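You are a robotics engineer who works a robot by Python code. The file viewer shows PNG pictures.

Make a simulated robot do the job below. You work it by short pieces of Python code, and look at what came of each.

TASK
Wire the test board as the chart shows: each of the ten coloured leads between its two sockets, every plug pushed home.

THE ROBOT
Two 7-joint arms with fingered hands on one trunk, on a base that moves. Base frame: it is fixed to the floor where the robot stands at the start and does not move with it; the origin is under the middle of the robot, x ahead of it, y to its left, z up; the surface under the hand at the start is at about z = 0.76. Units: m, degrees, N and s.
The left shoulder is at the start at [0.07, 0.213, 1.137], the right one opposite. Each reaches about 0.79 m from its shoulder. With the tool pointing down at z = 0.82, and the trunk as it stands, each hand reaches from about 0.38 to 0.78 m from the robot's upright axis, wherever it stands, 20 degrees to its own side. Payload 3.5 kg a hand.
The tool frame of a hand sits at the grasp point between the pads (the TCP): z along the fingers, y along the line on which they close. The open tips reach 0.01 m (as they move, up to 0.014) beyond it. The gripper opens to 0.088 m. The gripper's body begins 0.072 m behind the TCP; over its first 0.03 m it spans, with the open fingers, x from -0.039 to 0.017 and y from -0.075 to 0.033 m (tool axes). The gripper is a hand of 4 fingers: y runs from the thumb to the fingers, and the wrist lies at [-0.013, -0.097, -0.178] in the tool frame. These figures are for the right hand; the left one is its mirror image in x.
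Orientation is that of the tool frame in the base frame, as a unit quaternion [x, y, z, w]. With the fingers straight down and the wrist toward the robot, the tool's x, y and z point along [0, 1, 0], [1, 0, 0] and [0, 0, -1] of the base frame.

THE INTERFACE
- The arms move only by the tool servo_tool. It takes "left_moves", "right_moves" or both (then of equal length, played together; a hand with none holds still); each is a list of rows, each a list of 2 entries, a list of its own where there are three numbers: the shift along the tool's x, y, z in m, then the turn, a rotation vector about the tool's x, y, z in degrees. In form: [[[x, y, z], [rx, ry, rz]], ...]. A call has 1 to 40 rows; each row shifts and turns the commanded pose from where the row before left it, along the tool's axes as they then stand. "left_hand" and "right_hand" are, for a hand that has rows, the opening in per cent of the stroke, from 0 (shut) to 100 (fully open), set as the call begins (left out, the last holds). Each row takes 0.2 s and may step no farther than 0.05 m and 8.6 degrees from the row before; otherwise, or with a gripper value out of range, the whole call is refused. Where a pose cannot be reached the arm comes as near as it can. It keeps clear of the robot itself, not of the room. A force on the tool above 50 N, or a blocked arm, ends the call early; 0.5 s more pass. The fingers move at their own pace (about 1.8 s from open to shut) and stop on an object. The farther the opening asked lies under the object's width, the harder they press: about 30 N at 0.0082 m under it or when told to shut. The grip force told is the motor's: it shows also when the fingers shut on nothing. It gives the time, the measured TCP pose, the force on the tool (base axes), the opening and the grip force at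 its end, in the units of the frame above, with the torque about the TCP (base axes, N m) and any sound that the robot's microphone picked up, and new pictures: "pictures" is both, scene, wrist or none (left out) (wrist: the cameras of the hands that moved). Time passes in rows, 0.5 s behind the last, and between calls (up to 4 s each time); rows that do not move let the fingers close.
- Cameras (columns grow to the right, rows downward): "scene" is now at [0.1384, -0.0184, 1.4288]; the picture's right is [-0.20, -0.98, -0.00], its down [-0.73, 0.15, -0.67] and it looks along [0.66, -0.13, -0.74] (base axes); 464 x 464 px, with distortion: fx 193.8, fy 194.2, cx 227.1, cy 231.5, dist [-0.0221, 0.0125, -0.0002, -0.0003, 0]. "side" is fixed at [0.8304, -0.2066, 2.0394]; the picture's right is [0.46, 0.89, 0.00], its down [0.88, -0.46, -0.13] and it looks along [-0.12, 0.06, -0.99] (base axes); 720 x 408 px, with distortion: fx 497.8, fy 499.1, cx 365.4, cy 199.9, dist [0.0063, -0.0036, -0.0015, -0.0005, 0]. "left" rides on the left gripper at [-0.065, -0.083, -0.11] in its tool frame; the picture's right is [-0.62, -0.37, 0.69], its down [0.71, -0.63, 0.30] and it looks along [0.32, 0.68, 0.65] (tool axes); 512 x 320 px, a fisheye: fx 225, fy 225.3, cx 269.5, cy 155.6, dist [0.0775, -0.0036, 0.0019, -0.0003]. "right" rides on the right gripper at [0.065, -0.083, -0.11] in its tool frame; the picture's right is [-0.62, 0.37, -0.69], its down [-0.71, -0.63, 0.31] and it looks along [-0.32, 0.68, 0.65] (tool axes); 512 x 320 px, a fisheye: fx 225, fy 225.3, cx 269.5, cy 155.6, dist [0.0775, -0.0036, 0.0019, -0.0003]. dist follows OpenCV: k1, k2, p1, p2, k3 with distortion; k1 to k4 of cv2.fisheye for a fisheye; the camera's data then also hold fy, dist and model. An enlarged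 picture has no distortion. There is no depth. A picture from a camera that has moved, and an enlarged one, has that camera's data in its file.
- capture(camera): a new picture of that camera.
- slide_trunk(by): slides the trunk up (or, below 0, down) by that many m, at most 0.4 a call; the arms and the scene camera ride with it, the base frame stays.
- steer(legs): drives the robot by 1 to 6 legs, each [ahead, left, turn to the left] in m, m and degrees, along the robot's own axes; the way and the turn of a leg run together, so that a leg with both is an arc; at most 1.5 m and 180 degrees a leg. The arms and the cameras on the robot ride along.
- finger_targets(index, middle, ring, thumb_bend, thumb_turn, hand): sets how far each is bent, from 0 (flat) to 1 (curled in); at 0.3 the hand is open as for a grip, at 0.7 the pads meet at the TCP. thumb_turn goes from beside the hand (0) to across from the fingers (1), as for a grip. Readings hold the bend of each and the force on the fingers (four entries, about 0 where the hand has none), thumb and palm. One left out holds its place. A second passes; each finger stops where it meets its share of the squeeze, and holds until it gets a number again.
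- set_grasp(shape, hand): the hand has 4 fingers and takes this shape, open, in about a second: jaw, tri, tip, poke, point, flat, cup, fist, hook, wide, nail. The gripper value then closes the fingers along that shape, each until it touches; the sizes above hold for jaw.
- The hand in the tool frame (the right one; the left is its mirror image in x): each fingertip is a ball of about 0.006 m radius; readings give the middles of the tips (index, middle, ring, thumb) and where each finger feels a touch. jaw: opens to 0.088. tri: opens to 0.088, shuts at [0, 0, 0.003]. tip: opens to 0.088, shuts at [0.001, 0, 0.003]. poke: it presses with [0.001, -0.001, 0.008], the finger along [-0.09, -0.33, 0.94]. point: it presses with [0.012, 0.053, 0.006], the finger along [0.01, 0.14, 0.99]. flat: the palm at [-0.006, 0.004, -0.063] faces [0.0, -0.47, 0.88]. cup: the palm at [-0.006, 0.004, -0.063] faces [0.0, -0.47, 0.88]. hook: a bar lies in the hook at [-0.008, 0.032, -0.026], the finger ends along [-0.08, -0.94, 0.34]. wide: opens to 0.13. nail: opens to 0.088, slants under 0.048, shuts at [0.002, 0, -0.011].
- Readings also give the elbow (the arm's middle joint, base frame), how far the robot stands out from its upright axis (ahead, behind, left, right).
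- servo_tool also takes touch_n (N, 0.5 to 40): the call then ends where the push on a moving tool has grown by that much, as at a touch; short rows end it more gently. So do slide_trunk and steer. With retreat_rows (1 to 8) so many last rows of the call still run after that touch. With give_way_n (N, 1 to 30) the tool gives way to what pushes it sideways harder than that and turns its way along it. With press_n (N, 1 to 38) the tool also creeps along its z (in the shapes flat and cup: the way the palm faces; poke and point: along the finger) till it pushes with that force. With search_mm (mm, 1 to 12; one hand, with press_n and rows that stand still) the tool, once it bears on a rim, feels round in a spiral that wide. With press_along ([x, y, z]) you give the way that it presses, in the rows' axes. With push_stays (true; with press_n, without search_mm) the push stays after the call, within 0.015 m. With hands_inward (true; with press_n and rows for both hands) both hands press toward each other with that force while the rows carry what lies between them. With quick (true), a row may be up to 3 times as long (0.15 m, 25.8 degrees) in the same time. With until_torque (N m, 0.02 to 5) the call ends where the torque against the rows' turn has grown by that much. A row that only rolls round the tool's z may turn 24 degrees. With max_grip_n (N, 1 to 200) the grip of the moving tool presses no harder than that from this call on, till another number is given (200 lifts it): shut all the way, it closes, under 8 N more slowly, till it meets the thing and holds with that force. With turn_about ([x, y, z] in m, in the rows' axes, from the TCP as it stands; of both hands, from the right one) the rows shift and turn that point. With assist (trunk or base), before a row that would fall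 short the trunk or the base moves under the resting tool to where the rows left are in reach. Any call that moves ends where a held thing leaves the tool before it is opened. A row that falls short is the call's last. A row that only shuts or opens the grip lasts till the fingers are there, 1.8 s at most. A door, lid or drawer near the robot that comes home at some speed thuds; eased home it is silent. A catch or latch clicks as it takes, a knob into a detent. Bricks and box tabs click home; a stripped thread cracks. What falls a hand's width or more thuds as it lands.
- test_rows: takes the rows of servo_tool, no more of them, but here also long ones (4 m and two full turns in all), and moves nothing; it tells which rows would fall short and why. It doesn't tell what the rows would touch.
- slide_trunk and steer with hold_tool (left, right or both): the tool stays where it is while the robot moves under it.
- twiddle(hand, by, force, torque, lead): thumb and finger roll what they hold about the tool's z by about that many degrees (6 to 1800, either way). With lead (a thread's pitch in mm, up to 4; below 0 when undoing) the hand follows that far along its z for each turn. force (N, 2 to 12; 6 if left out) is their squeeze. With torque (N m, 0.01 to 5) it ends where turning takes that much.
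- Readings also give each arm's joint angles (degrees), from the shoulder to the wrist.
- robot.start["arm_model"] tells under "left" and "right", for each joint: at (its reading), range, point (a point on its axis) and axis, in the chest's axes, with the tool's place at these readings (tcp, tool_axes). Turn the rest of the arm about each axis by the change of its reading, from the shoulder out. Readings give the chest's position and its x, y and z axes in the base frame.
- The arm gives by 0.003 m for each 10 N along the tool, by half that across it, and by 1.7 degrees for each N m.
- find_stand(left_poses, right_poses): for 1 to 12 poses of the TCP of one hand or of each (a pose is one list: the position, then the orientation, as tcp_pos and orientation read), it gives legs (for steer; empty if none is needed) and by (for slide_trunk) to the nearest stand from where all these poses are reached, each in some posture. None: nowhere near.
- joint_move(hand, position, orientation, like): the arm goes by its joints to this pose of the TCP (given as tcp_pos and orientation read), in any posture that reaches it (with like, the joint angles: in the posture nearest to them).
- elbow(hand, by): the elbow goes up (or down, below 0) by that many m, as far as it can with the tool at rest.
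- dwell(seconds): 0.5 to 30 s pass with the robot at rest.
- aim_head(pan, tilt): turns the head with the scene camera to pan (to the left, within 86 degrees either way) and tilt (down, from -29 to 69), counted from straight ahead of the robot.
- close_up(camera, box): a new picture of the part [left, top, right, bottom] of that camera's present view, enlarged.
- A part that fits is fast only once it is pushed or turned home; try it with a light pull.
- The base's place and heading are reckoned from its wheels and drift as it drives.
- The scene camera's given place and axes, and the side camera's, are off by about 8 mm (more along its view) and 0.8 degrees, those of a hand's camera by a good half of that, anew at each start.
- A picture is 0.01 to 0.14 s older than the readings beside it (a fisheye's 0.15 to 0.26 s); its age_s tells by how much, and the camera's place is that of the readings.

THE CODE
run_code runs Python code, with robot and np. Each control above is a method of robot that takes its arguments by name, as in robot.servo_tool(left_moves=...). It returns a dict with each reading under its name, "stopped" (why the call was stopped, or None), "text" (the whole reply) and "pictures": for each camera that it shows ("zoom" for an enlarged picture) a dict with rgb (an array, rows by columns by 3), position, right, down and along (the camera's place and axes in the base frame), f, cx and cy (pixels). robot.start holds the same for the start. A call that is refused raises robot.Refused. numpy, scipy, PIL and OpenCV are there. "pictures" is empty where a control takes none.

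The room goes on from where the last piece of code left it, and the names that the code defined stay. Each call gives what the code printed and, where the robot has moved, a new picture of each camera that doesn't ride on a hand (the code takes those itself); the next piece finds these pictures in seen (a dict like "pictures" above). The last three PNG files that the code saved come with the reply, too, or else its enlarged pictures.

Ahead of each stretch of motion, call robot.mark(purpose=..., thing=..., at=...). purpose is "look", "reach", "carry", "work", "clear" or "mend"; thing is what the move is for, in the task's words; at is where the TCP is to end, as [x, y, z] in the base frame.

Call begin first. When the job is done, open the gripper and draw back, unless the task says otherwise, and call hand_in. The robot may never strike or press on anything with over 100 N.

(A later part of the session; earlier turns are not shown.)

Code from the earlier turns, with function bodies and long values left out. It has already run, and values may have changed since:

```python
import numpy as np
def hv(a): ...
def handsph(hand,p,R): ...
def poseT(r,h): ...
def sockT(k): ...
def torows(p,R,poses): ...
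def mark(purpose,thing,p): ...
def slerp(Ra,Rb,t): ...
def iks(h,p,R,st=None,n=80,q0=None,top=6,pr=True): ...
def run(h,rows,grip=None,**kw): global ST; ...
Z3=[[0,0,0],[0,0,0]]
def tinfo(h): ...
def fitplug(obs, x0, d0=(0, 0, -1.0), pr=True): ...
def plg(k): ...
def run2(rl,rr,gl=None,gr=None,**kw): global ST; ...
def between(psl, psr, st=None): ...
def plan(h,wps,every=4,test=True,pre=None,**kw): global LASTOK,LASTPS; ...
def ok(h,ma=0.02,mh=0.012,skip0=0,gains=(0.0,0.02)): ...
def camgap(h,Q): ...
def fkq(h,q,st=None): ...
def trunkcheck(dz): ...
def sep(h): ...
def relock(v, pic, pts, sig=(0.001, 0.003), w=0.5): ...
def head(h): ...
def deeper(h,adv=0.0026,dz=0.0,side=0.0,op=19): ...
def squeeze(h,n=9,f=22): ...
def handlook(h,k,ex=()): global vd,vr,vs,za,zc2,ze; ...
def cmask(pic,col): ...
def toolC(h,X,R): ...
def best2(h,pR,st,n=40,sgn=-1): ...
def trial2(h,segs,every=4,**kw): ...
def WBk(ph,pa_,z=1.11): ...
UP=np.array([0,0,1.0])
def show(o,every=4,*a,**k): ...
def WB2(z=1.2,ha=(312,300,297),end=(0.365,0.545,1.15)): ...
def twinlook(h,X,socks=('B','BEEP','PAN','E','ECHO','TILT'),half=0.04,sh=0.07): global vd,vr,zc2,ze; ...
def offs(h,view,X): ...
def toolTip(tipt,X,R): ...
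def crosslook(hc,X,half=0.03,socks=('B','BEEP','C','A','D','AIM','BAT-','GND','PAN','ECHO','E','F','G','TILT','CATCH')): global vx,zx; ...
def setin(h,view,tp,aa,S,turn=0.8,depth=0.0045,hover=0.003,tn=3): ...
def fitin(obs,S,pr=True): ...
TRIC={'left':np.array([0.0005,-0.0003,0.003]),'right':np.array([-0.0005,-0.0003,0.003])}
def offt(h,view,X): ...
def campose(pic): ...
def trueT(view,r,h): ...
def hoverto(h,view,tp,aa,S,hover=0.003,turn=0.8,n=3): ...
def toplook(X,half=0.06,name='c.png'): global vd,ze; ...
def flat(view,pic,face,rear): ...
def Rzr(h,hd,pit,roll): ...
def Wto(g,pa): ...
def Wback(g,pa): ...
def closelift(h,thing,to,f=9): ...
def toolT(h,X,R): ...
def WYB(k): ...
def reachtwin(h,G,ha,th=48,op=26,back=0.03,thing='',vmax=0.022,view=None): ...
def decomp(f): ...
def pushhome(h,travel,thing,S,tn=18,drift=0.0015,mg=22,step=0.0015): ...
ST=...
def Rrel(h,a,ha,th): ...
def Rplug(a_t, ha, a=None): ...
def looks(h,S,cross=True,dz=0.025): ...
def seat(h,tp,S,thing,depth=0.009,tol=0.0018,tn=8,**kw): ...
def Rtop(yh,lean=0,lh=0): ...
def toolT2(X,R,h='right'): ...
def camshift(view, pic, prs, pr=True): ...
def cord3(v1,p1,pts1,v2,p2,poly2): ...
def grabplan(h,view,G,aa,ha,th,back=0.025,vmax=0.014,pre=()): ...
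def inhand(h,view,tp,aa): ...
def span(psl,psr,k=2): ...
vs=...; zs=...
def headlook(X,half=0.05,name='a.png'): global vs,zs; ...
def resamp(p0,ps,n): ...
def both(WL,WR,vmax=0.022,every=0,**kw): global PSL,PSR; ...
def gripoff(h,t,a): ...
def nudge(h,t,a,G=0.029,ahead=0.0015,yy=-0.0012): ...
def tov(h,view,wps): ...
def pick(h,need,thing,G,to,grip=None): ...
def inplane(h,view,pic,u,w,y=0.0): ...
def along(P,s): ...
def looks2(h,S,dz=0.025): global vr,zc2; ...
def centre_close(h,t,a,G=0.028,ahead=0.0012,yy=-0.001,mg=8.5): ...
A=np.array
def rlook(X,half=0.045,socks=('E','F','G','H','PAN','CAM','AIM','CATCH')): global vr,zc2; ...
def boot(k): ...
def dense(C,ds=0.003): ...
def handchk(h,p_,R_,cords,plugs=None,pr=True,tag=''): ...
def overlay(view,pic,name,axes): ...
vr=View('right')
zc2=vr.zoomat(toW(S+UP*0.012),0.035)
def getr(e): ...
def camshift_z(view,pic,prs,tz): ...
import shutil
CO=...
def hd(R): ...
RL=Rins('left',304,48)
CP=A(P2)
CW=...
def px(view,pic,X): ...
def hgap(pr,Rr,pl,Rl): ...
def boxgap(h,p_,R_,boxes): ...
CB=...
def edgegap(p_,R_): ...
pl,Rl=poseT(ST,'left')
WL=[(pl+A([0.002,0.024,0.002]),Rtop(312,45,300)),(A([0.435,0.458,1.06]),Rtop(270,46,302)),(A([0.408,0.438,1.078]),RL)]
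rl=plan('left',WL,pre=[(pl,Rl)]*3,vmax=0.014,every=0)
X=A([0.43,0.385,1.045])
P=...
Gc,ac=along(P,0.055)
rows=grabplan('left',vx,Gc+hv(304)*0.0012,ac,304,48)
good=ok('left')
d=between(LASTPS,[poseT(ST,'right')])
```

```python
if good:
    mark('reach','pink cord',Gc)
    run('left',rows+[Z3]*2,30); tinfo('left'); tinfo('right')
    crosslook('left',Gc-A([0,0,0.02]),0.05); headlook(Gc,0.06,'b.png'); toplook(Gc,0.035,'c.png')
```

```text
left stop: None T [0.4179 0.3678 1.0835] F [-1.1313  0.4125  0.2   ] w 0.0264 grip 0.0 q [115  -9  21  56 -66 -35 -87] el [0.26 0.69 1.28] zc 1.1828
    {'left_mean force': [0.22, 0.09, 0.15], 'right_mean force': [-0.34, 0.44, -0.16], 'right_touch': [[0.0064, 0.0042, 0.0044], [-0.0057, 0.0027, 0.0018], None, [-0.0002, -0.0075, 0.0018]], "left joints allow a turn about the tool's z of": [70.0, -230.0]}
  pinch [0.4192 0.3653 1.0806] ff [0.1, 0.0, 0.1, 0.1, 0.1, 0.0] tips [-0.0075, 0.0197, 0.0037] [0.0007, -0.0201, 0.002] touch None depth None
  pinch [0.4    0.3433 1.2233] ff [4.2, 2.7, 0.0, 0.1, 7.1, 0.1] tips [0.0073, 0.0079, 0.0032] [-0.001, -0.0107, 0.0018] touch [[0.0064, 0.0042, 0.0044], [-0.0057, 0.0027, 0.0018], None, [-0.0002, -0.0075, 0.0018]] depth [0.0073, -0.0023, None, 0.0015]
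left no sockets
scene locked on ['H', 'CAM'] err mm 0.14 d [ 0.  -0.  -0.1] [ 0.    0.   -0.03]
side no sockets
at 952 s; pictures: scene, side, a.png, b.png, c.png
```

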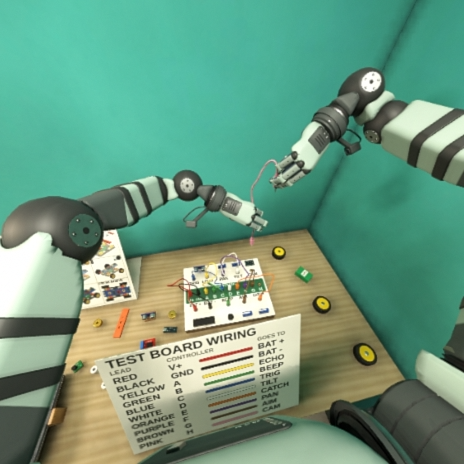

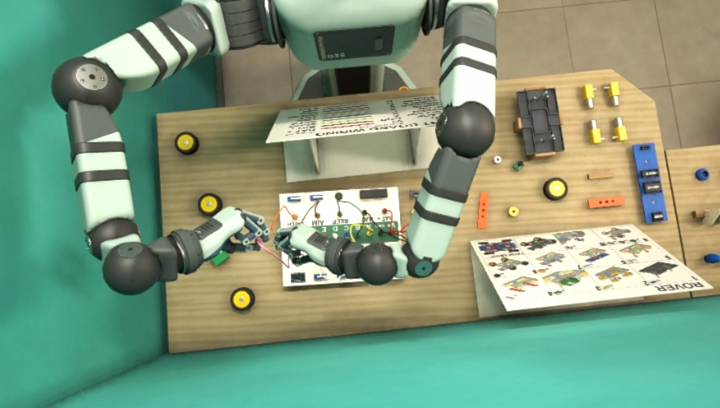

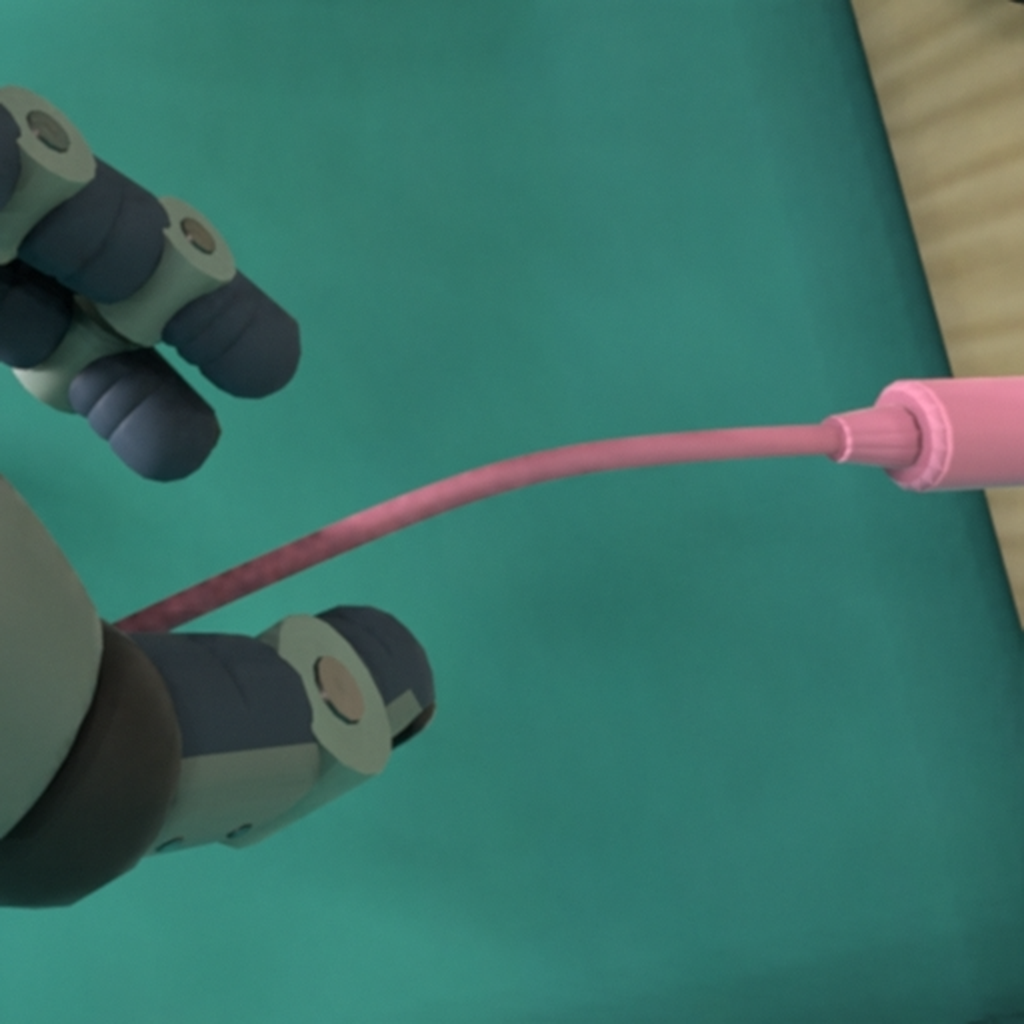

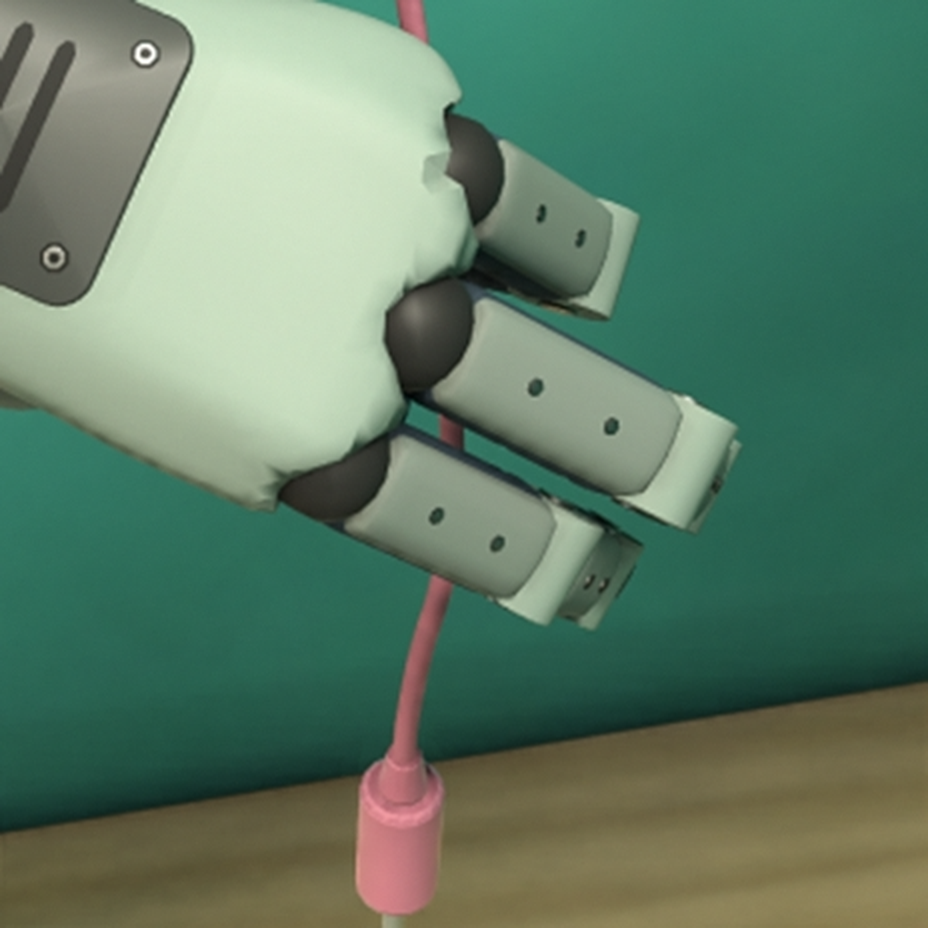

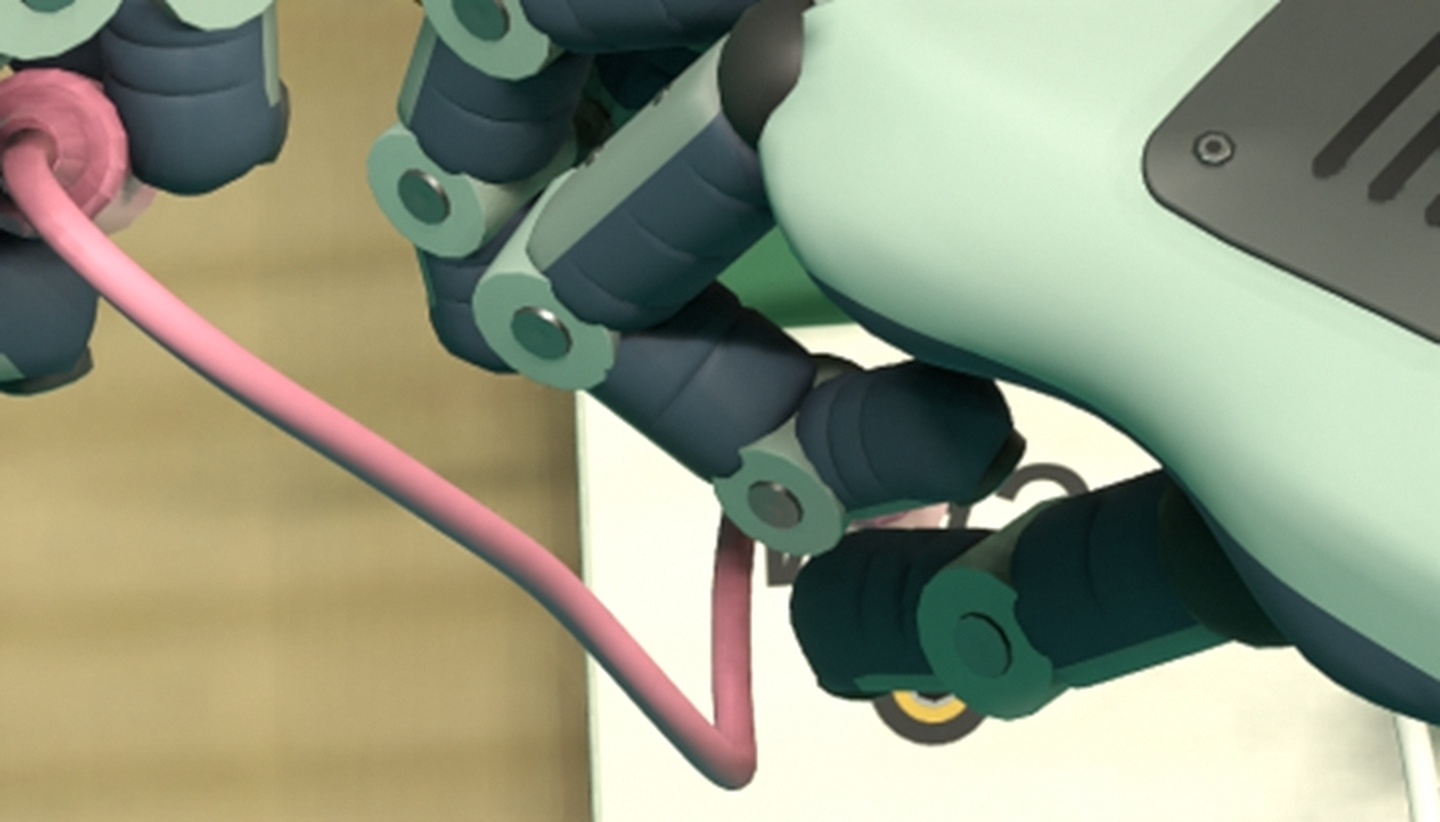

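```python
vx.d=np.r_[A([-0.3,-0.8,0])*1e-3,np.radians([-0.12,0.02,-0.06])]
poly=[(850,439),(832,440),(700,445),(600,455),(500,477),(400,511),(300,556),(200,598),(125,632),(30,680)]
P=cord3(vs,zs,[(404,760),(411,700),(424,645),(440,590),(452,430)],vx,zx,poly)
pl,Rl=trueT(vx,ST,'left'); Q=(P-pl)@Rl
print(np.round(Q*1000,1))
a_=Q[-2]-Q[-1]; a_/=np.linalg.norm(a_); e=TRIC['left']-Q[-1]; e-=a_*(e@a_); n_=A([0,0,1.])-a_*a_[2]; n_/=np.linalg.norm(n_)
print('pinch ahead of cord',e@n_*1000,'y',e[1]*1000)
```

```text
(404, 760) [829. 440.] [0.4194 0.3701 1.0228] 0.1
(411, 700) [697. 445.] [0.4178 0.371  1.0377] 0.0
(424, 645) [590. 457.] [0.4174 0.3705 1.0493] 0.1
(440, 590) [495. 479.] [0.4181 0.3691 1.0593] 0.0
(452, 430) [272. 568.] [0.4235 0.3685 1.0841] 0.1
[[-41.  -15.8  40.5]
 [-32.3 -12.   29. ]
 [-24.4  -8.9  21. ]
 [-16.6  -6.6  15. ]
 [  3.3  -5.5  -0.7]]
pinch ahead of cord 1.3038941903505337 y 5.3951803543908055
at 952 s; pictures: none, as the robot has not moved
```

```python
run('left',[Z3]*6,0,max_grip_n=7); tinfo('left'); tinfo('right')
crosslook('left',Gc-A([0,0,0.01]),0.04); toplook(Gc,0.035,'c.png')
pr,Rr=poseT(ST,'right'); rlook(pr+Rr@A([0.008,0,0.008]),0.035)
```

```text
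left stop: None T [0.4179 0.3679 1.0835] F [-0.3738 -0.6858  0.2   ] w 0.0002 grip 7.0 q [115  -9  21  56 -66 -35 -87] el [0.26 0.69 1.28] zc 1.1828
    {'left_mean force': [0.01, -0.02, 0.0], 'right_mean force': [0.01, 0.17, -0.02], 'right_touch': [[0.0056, 0.0047, 0.005], [-0.0061, 0.0033, 0.0024], None, [0.0002, -0.0063, 0.0019]], "left joints allow a turn about the tool's z of": [70.0, -230.0]}
  pinch [0.4192 0.3654 1.0806] ff [0.1, 0.0, 0.0, 0.0, 0.1, 0.1] tips [-0.0066, -0.0039, 0.001] [0.0011, -0.0054, 0.0032] touch None depth None
  pinch [0.3999 0.3432 1.2232] ff [4.0, 3.7, 0.0, 0.0, 7.5, 0.1] tips [0.0073, 0.0079, 0.0032] [-0.001, -0.0107, 0.0018] touch [[0.0056, 0.0047, 0.005], [-0.0061, 0.0033, 0.0024], None, [0.0002, -0.0063, 0.0019]] depth [0.0073, -0.0021, None, 0.0018]
left no sockets
side locked on ['CAM'] err mm 0.00 d [ 0. -0. -0.] [-0.   -0.01  0.  ]
right locked on ['H', 'CAM'] err mm 0.07 d [0.1 0.2 0.2] [ 0.06 -0.02 -0.06]
at 955 s; pictures: scene, side, a.png, c.png, b.png
```

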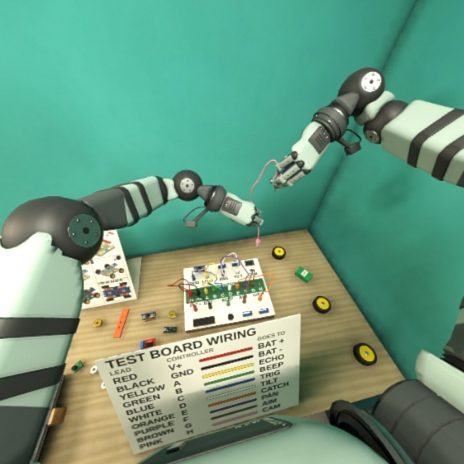

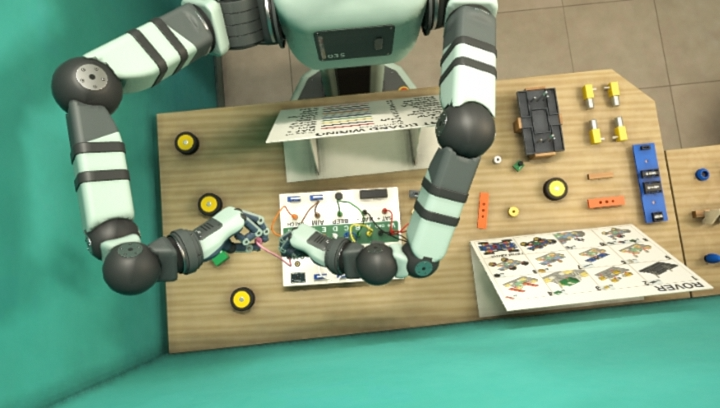

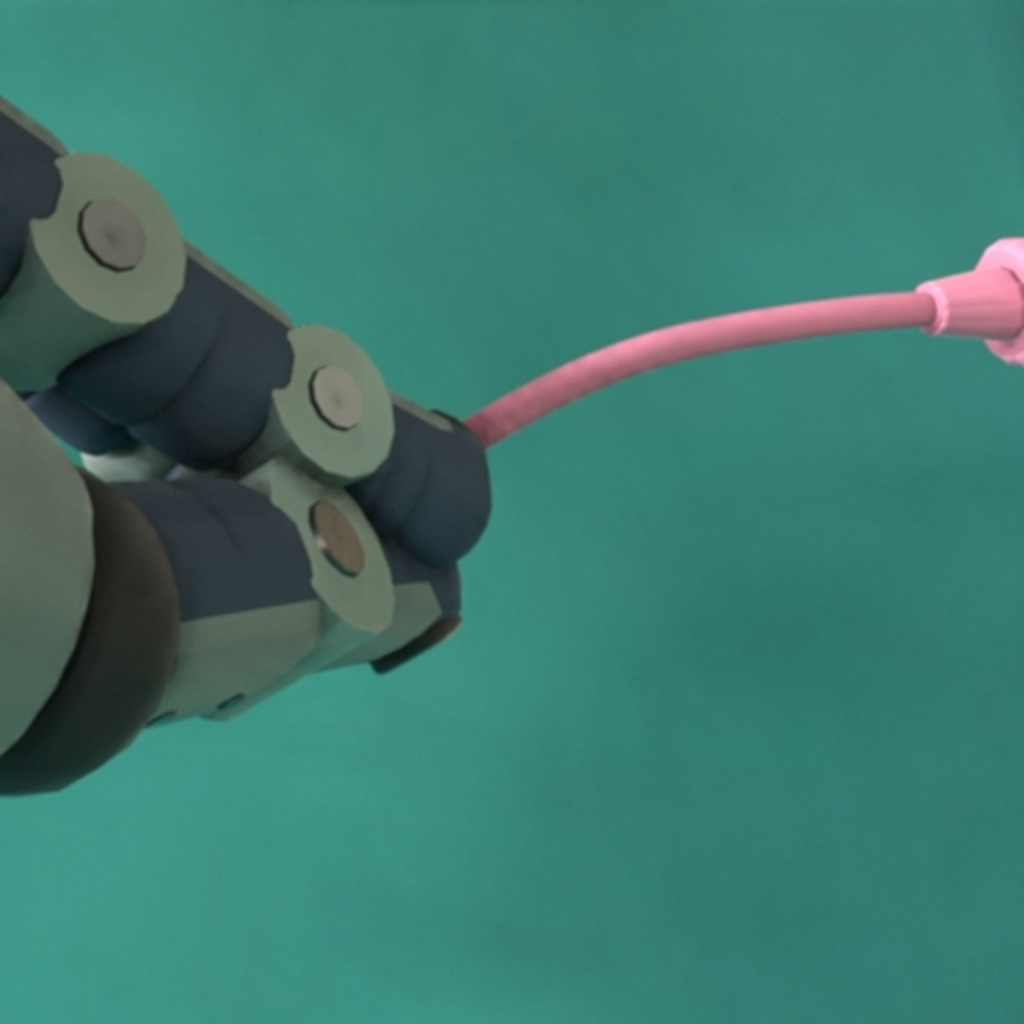

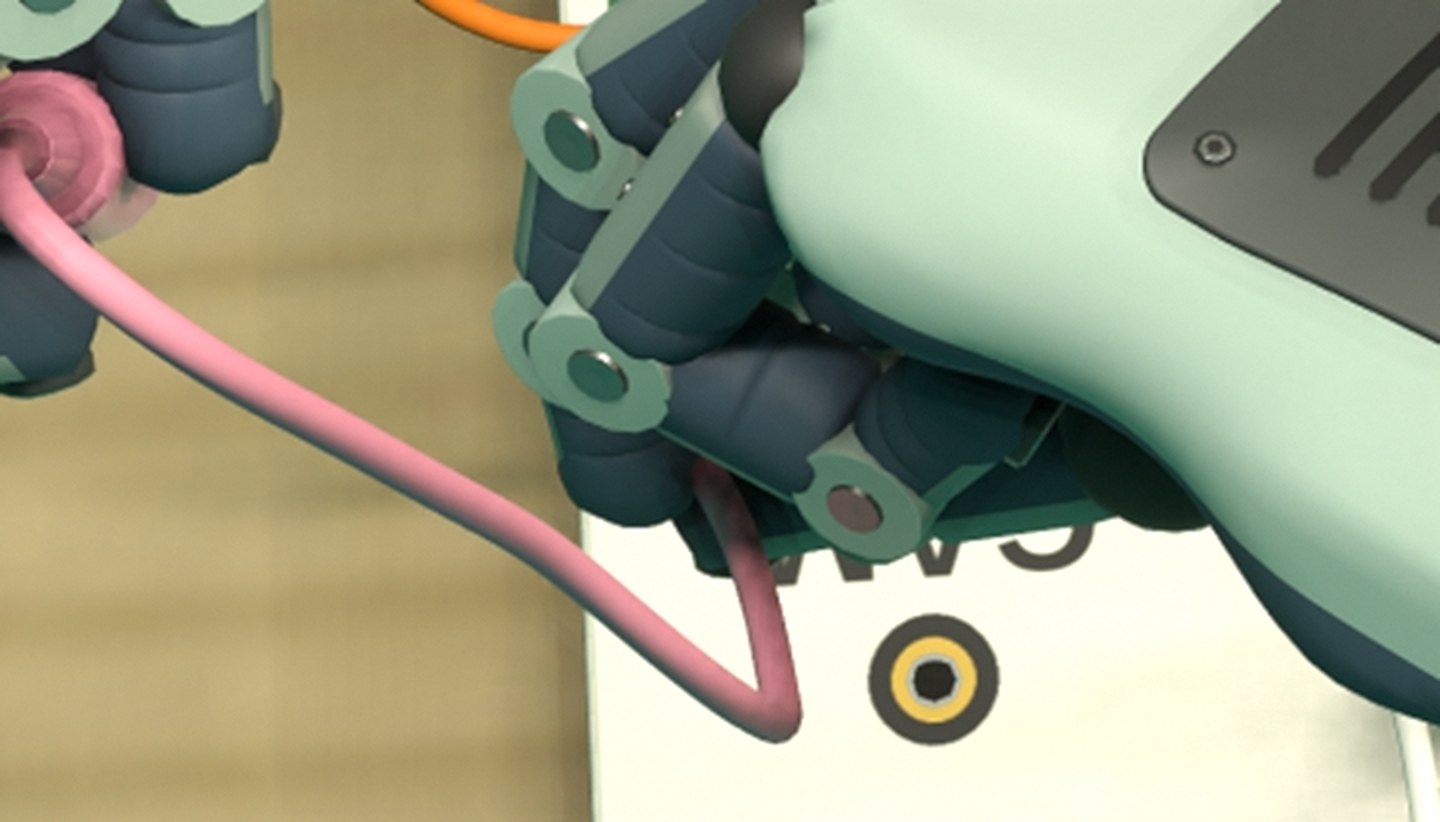

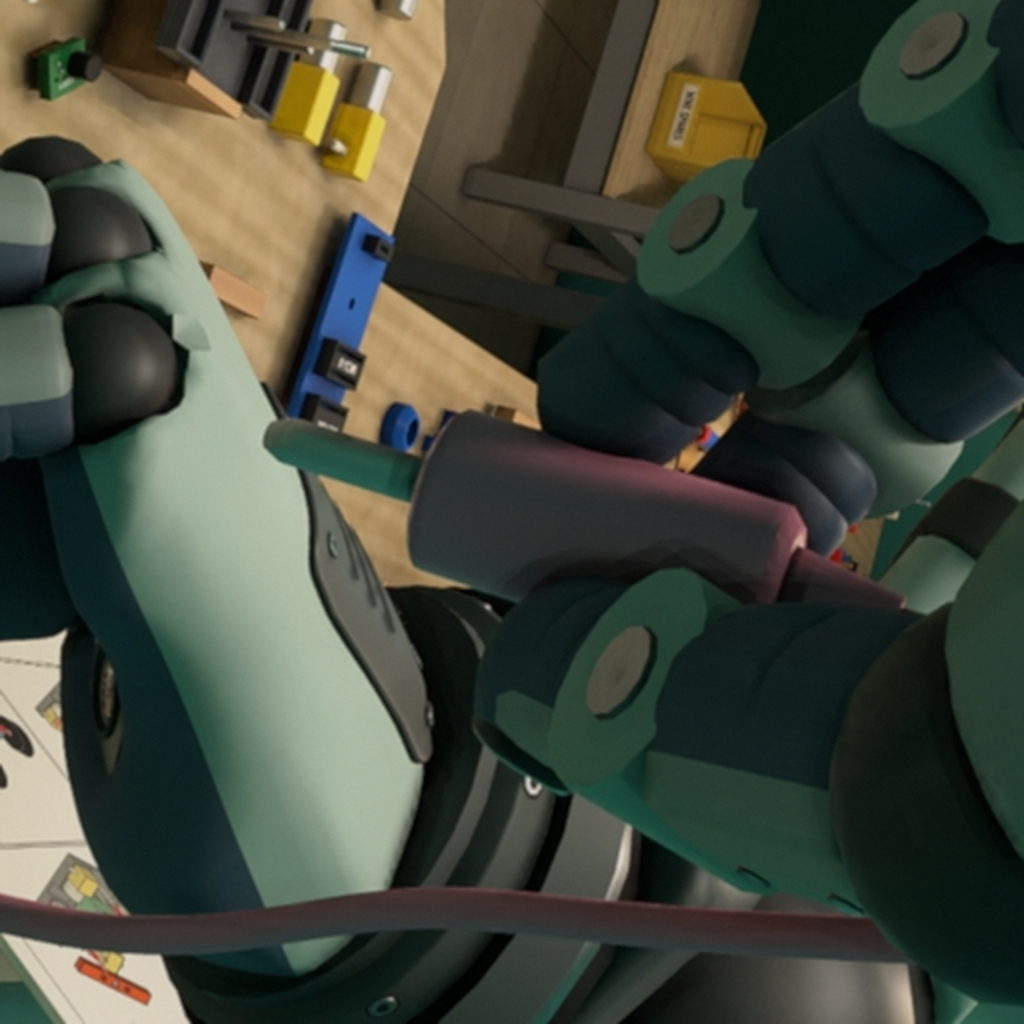

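```python
vr1,zr1=vr,zc2
headlook(pr-UP*0.01,0.04,'b.png'); vs1,zs1=vs,zs
X=A([0.405,0.355,1.0]); headlook(X,0.05,'c.png'); crosslook('left',X,0.05)
```

```text
scene locked on ['H', 'CAM'] err mm 0.14 d [ 0.  -0.  -0.1] [ 0.   -0.   -0.02]
scene locked on ['H', 'CAM'] err mm 0.14 d [ 0.  -0.  -0.1] [ 0.   -0.   -0.02]
left no sockets
at 955 s; pictures: b.png, c.png, a.png
```

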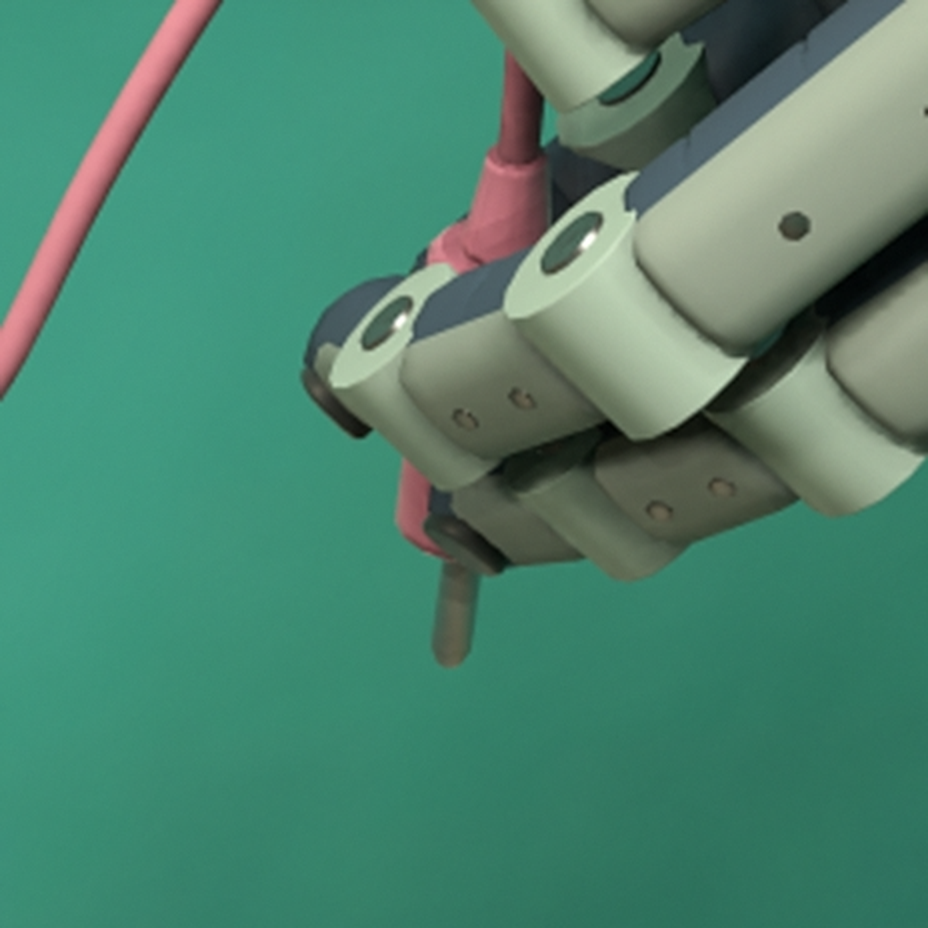

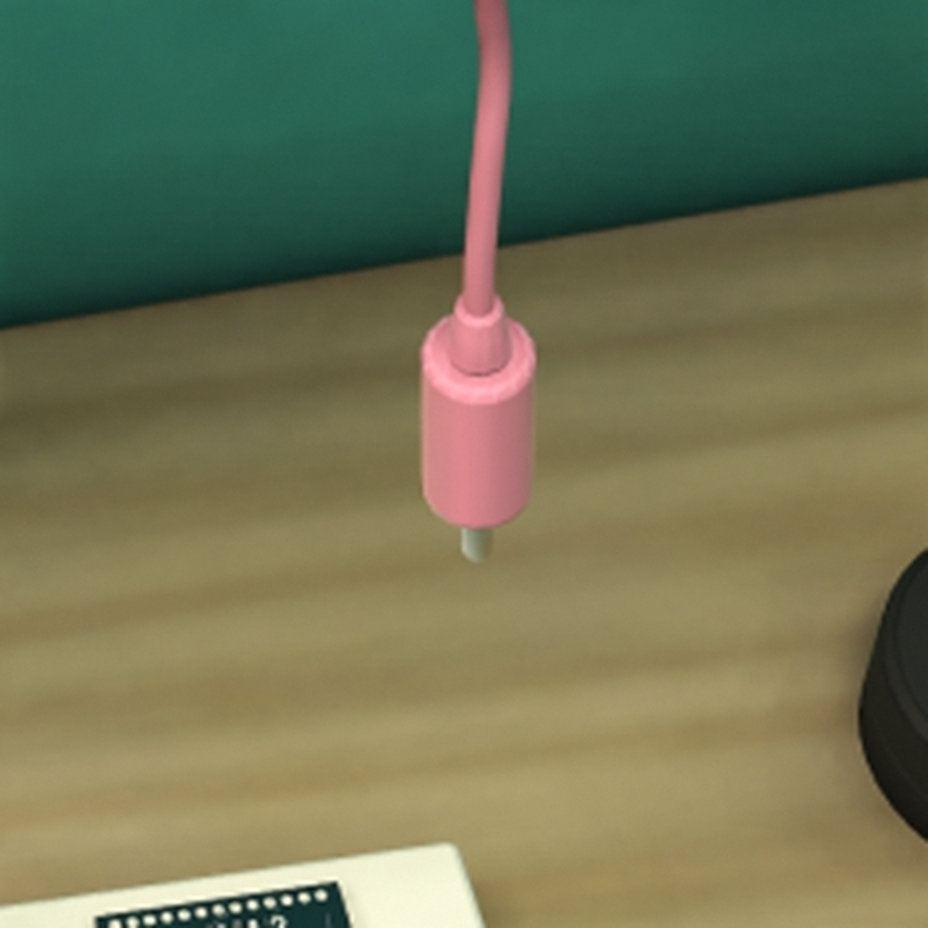

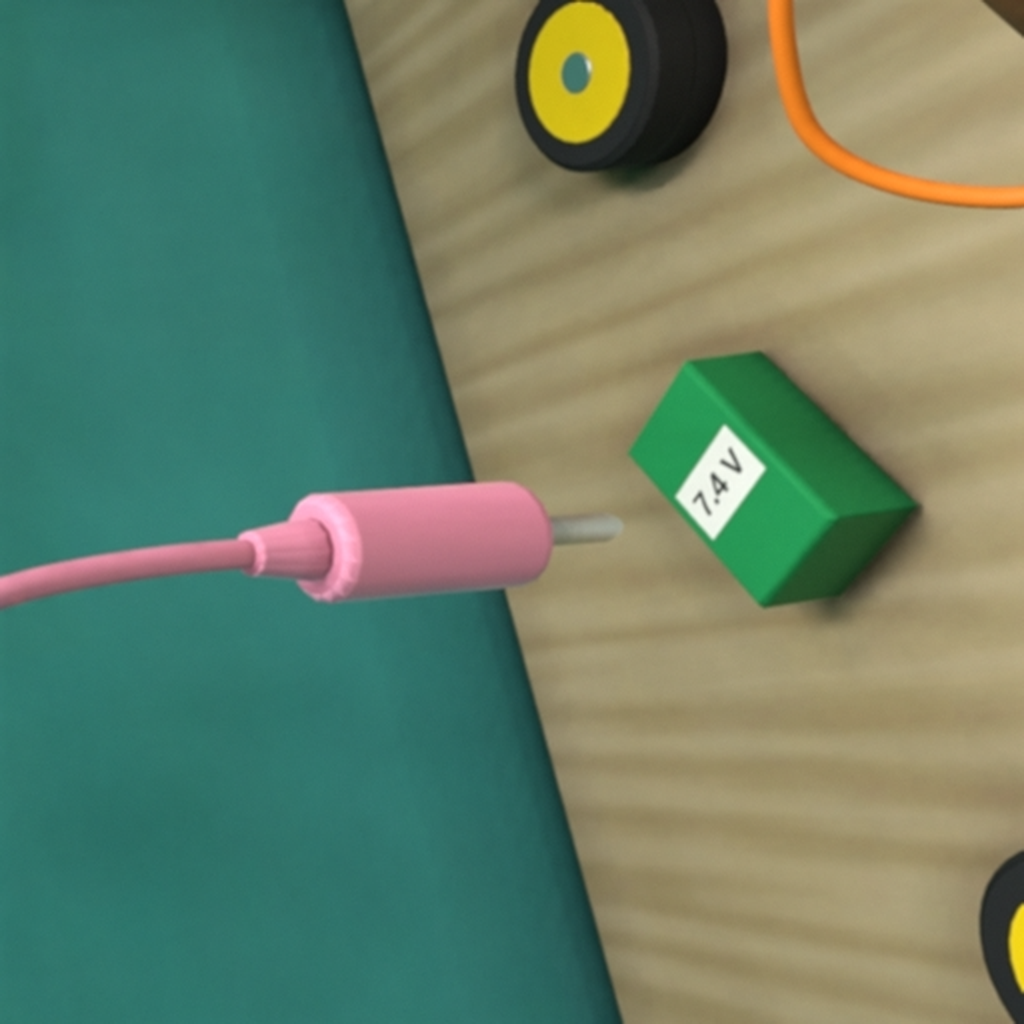

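```python
vx.d=np.r_[A([-0.3,-0.8,0])*1e-3,np.radians([-0.12,0.02,-0.06])]
tw,aw=fitplug([(vs,zs,'tip',477,560),(vs,zs,'boot',480,305),(vs,zs,'rear',479,358),(vx,zx,'tip',622,526),(vx,zx,'boot',253,553),(vx,zx,'rear',328,548)],A([0.405,0.355,0.977]))
pl,Rl=poseT(ST,'left'); print('twin tip from left TCP',tw-pl)
tp,aa=fitplug([(vs1,zs1,'tip',450,666),(vs1,zs1,'boot',517,160),(vr1,zr1,'tip',265,438),(vr1,zr1,'face',440,490)],pr-UP*0.028)
tR,aR,Rt=inhand('right',vr1,tp,aa); gripoff('right',tR,aR)
SC=sockT('CAM'); SH=sockT('H')
cords={'orange':CO,'purple':CP,'white':CW,'brown':CB}
MOD=[([0.459,0.328,0.79],[0.49,0.368,0.803]),([0.469,0.342,0.79],[0.481,0.354,0.812])]
for ha in (55,65,75,85):
    R_=Rplug(aR,ha); p_,_=toolTip(tR,SC-UP*0.0145,R_)
    print(ha,boxgap('right',p_,R_,MOD)); handchk('right',p_,R_,cords); iks('right',p_,R_,top=1)
```

```text
plug tip [0.4101 0.3502 0.9783] dir [ 0.042 -0.121 -0.992] tilt 7.4 heading -71 max res mm 1.01
twin tip from left TCP [-0.0078 -0.0177 -0.1052]
plug tip [0.399  0.3393 1.1956] dir [-0.073 -0.056 -0.996] tilt 5.3 heading -143 max res mm 0.79
in tool [ 0.0204 -0.0024  0.0208] [0.7017 0.0019 0.7124] th 44.6
along 27.3 mm; tripod is ahead of the axis by 2.4, toward the fingers by 2.2
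55 ['17 mm at tool [-0.    -0.026 -0.018] r 0.008', '23 mm at tool [-0.    -0.026 -0.018] r 0.008']
 
  ik [ 76  35  73  51  51 -61 136] jm 33 cl 0.088 chart self 0.12 [0.23 0.17 1.11]
65 ['15 mm at tool [-0.    -0.026 -0.018] r 0.008', '19 mm at tool [-0.    -0.026 -0.018] r 0.008']
 
  ik [ 79  22  54  34  52 -81 126] jm 32 cl 0.065 chart self 0.09 [0.26 0.23 1.11]
75 ['14 mm at tool [ 0.    -0.026 -0.018] r 0.008', '15 mm at tool [ 0.    -0.026 -0.018] r 0.008']
 
  ik [ 79  18  40  29  30 -92 138] jm 23 cl 0.054 chart self 0.09 [0.26 0.25 1.11]
85 ['14 mm at tool [-0.    -0.026 -0.018] r 0.008', '12 mm at tool [-0.    -0.026 -0.018] r 0.008']
 
no IK
at 955 s; pictures: none, as the robot has not moved
```

```python
pt_,Rt=trueT(vr1,ST,'right'); Rh=Rplug(aR,60)
tips=[(A([0.408,0.275,1.16]),0.2),(A([0.434,0.246,1.07]),0.5),(A([0.452,0.268,0.96]),0.8),(A([0.454,0.30,0.872]),1),(A([0.444,0.333,0.824]),1),(SC+UP*0.009,1)]
WT=[toolTip(tR,X_,slerp(Rt,Rh,f)) for X_,f in tips]
WR=tov('right',vr1,WT)
rr=plan('right',WR,vmax=0.026,every=0); okr=ok('right',mh=0.005); PSR=list(LASTPS)
pe=A([0.413,0.368,1.024]); PSL=[]
for p_,R_ in PSR:
    f=np.clip((0.99-p_[2])/(0.99-PSR[-1][0][2]),0,1); f=f*f*(3-2*f)*0.5+f*0.5
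    PSL.append((pl+(pe-pl)*f,slerp(Rl,RL,0.6*f)))
rl=torows(pl,Rl,PSL); print(robot.test_rows(left_moves=rl)['text'][:40]); d=between(PSL,PSR); print(okr,d,len(rr))
for (p_,R_),(q_,S_) in zip(PSR,PSL):
    twin=A([q_+(tw-pl),q_+(tw-pl)-aw*0.047,q_-UP*0.01])
    X,r=handsph('right',p_[None],R_[None]); g=(np.linalg.norm(X[0][:,None]-dense(twin)[0][None],axis=2)-r[:,None]-0.0065).min()
    handchk('right',p_,R_,cords,tag='%s dist %.3f twin gap %.3f'%(np.round(p_,3),np.linalg.norm(p_-q_),g))
```

```text
gain 0.0 arm 0.066 wallR @7 hand 0.017 plugs @19 maxerr 0.000 end q [  84   29   22   47  -59  -67 -139]
gain 0.02 arm 0.069 wallR @7 hand 0.017 plugs @19 maxerr 0.000 end q [  86   30   23   50  -52  -68 -146]
20 rows: every row is in reach
every row is in reach
left fingertips at
arms apart 0.057 @0
True 0.057331190924542696 20
[0.399 0.335 1.225] dist 0.146 twin gap 0.156 
[0.4   0.317 1.218] dist 0.145 twin gap 0.154 
[0.403 0.294 1.207] dist 0.144 twin gap 0.151 
[0.407 0.276 1.189] dist 0.141 twin gap 0.144 
[0.414 0.263 1.168] dist 0.134 twin gap 0.134 
[0.421 0.254 1.145] dist 0.129 twin gap 0.124 
[0.428 0.249 1.121] dist 0.125 twin gap 0.116 
[0.434 0.247 1.096] dist 0.122 twin gap 0.108 
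[0.439 0.25  1.07 ] dist 0.121 twin gap 0.099 
[0.444 0.254 1.046] dist 0.122 twin gap 0.089 
[0.447 0.26  1.021] dist 0.128 twin gap 0.080 
[0.45  0.267 0.996] dist 0.137 twin gap 0.071 
[0.45  0.274 0.971] dist 0.147 twin gap 0.062 
[0.451 0.282 0.947] dist 0.154 twin gap 0.054 
[0.451 0.291 0.923] dist 0.160 twin gap 0.044 
[0.451 0.302 0.899] dist 0.166 twin gap 0.033 
[0.448 0.316 0.878] dist 0.171 twin gap 0.021 
[0.442 0.331 0.858] dist 0.178 twin gap 0.016 
[0.437 0.341 0.842] dist 0.186 twin gap 0.010 
[0.435 0.345 0.837] dist 0.189 twin gap 0.008
at 955 s; pictures: scene, side
```

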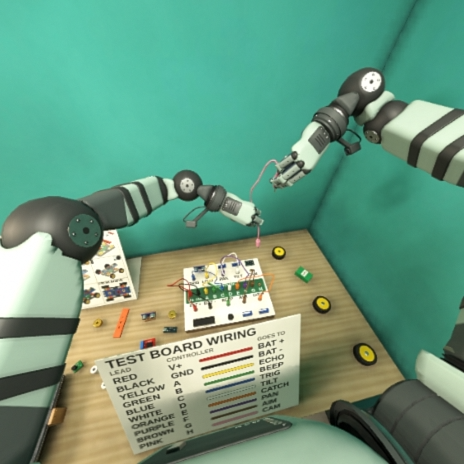

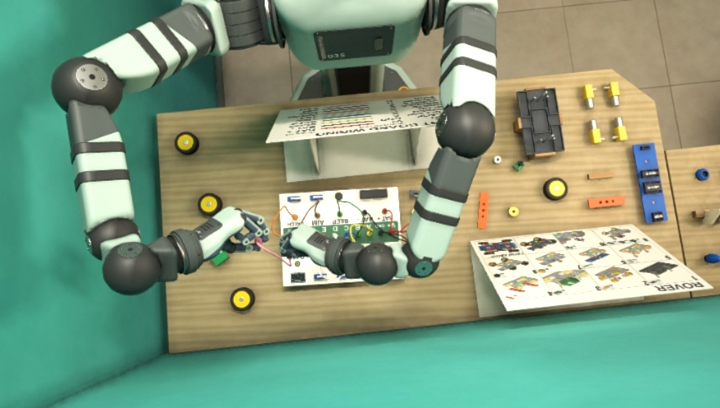

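```python
pe=A([0.414,0.374,1.027]); PSL=[]
for p_,R_ in PSR:
    f=np.clip((0.98-p_[2])/(0.98-PSR[-1][0][2]),0,1); f=f*f*(3-2*f)*0.5+f*0.5
    PSL.append((pl+(pe-pl)*f,slerp(Rl,RL,0.6*f)))
rl=torows(pl,Rl,PSL)
if okr and 'every row' in robot.test_rows(left_moves=rl)['text']:
    mark('carry','pink plug',WR[-1][0])
    run2(rl+[Z3]*2,rr+[Z3]*2); tinfo('right')
    X=SC+UP*0.02
    rlook(X,0.035); crosslook('left',X,0.04); headlook(A([0.42,0.35,0.91]),0.12,'c.png')
```

```text
left stop: None T [0.4142 0.3725 1.0269] F [-0.4087 -0.0543  0.    ] w 0.0002 grip 7.0 q [ 117  -14   12   66  -64  -24 -101] el [0.25 0.67 1.29] zc 1.1825
    {'left_mean force': [-0.07, 0.29, -0.23], 'right_mean force': [0.14, 0.08, -0.28], 'right_touch': [[0.0056, 0.0055, 0.0043], [-0.0052, 0.0033, 0.002], None, [-0.0002, -0.0059, 0.0025]], "left joints allow a turn about the tool's z of": [30.0, -150.0], "right joints allow a turn about the tool's z of": [360.0, -50.0]}
right stop: None T [0.439  0.3461 0.8352] F [-0.4087 -0.0543 -0.9   ] w 0.0051 grip 8.6 q [  85   28   20   47  -61  -66 -139] el [0.24 0.19 1.13] zc 1.1825
    {'left_mean force': [-0.07, 0.29, -0.23], 'right_mean force': [0.14, 0.08, -0.28], 'right_touch': [[0.0056, 0.0055, 0.0043], [-0.0052, 0.0033, 0.002], None, [-0.0002, -0.0059, 0.0025]], "left joints allow a turn about the tool's z of": [30.0, -150.0], "right joints allow a turn about the tool's z of": [360.0, -50.0]}
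  pinch [0.4406 0.3484 0.8324] ff [4.4, 3.8, 0.1, 0.0, 7.6, 0.0] tips [0.0079, 0.0079, 0.0031] [0.0002, -0.0107, 0.0023] touch [[0.0056, 0.0055, 0.0043], [-0.0052, 0.0033, 0.002], None, [-0.0002, -0.0059, 0.0025]] depth [0.007, -0.0022, None, 0.0016]
right locked on ['H'] err mm 0.01 d [2.  0.7 1.2] [ 0.11 -0.04 -0.12]
left locked on ['H'] err mm 0.02 d [ 0.2 -0.9  0.5] [-0.16  0.    0.06]
scene locked on ['H'] err mm 0.00 d [0. 0. 0.] [-0. -0.  0.]
at 960 s; pictures: scene, side, b.png, a.png, c.png
```

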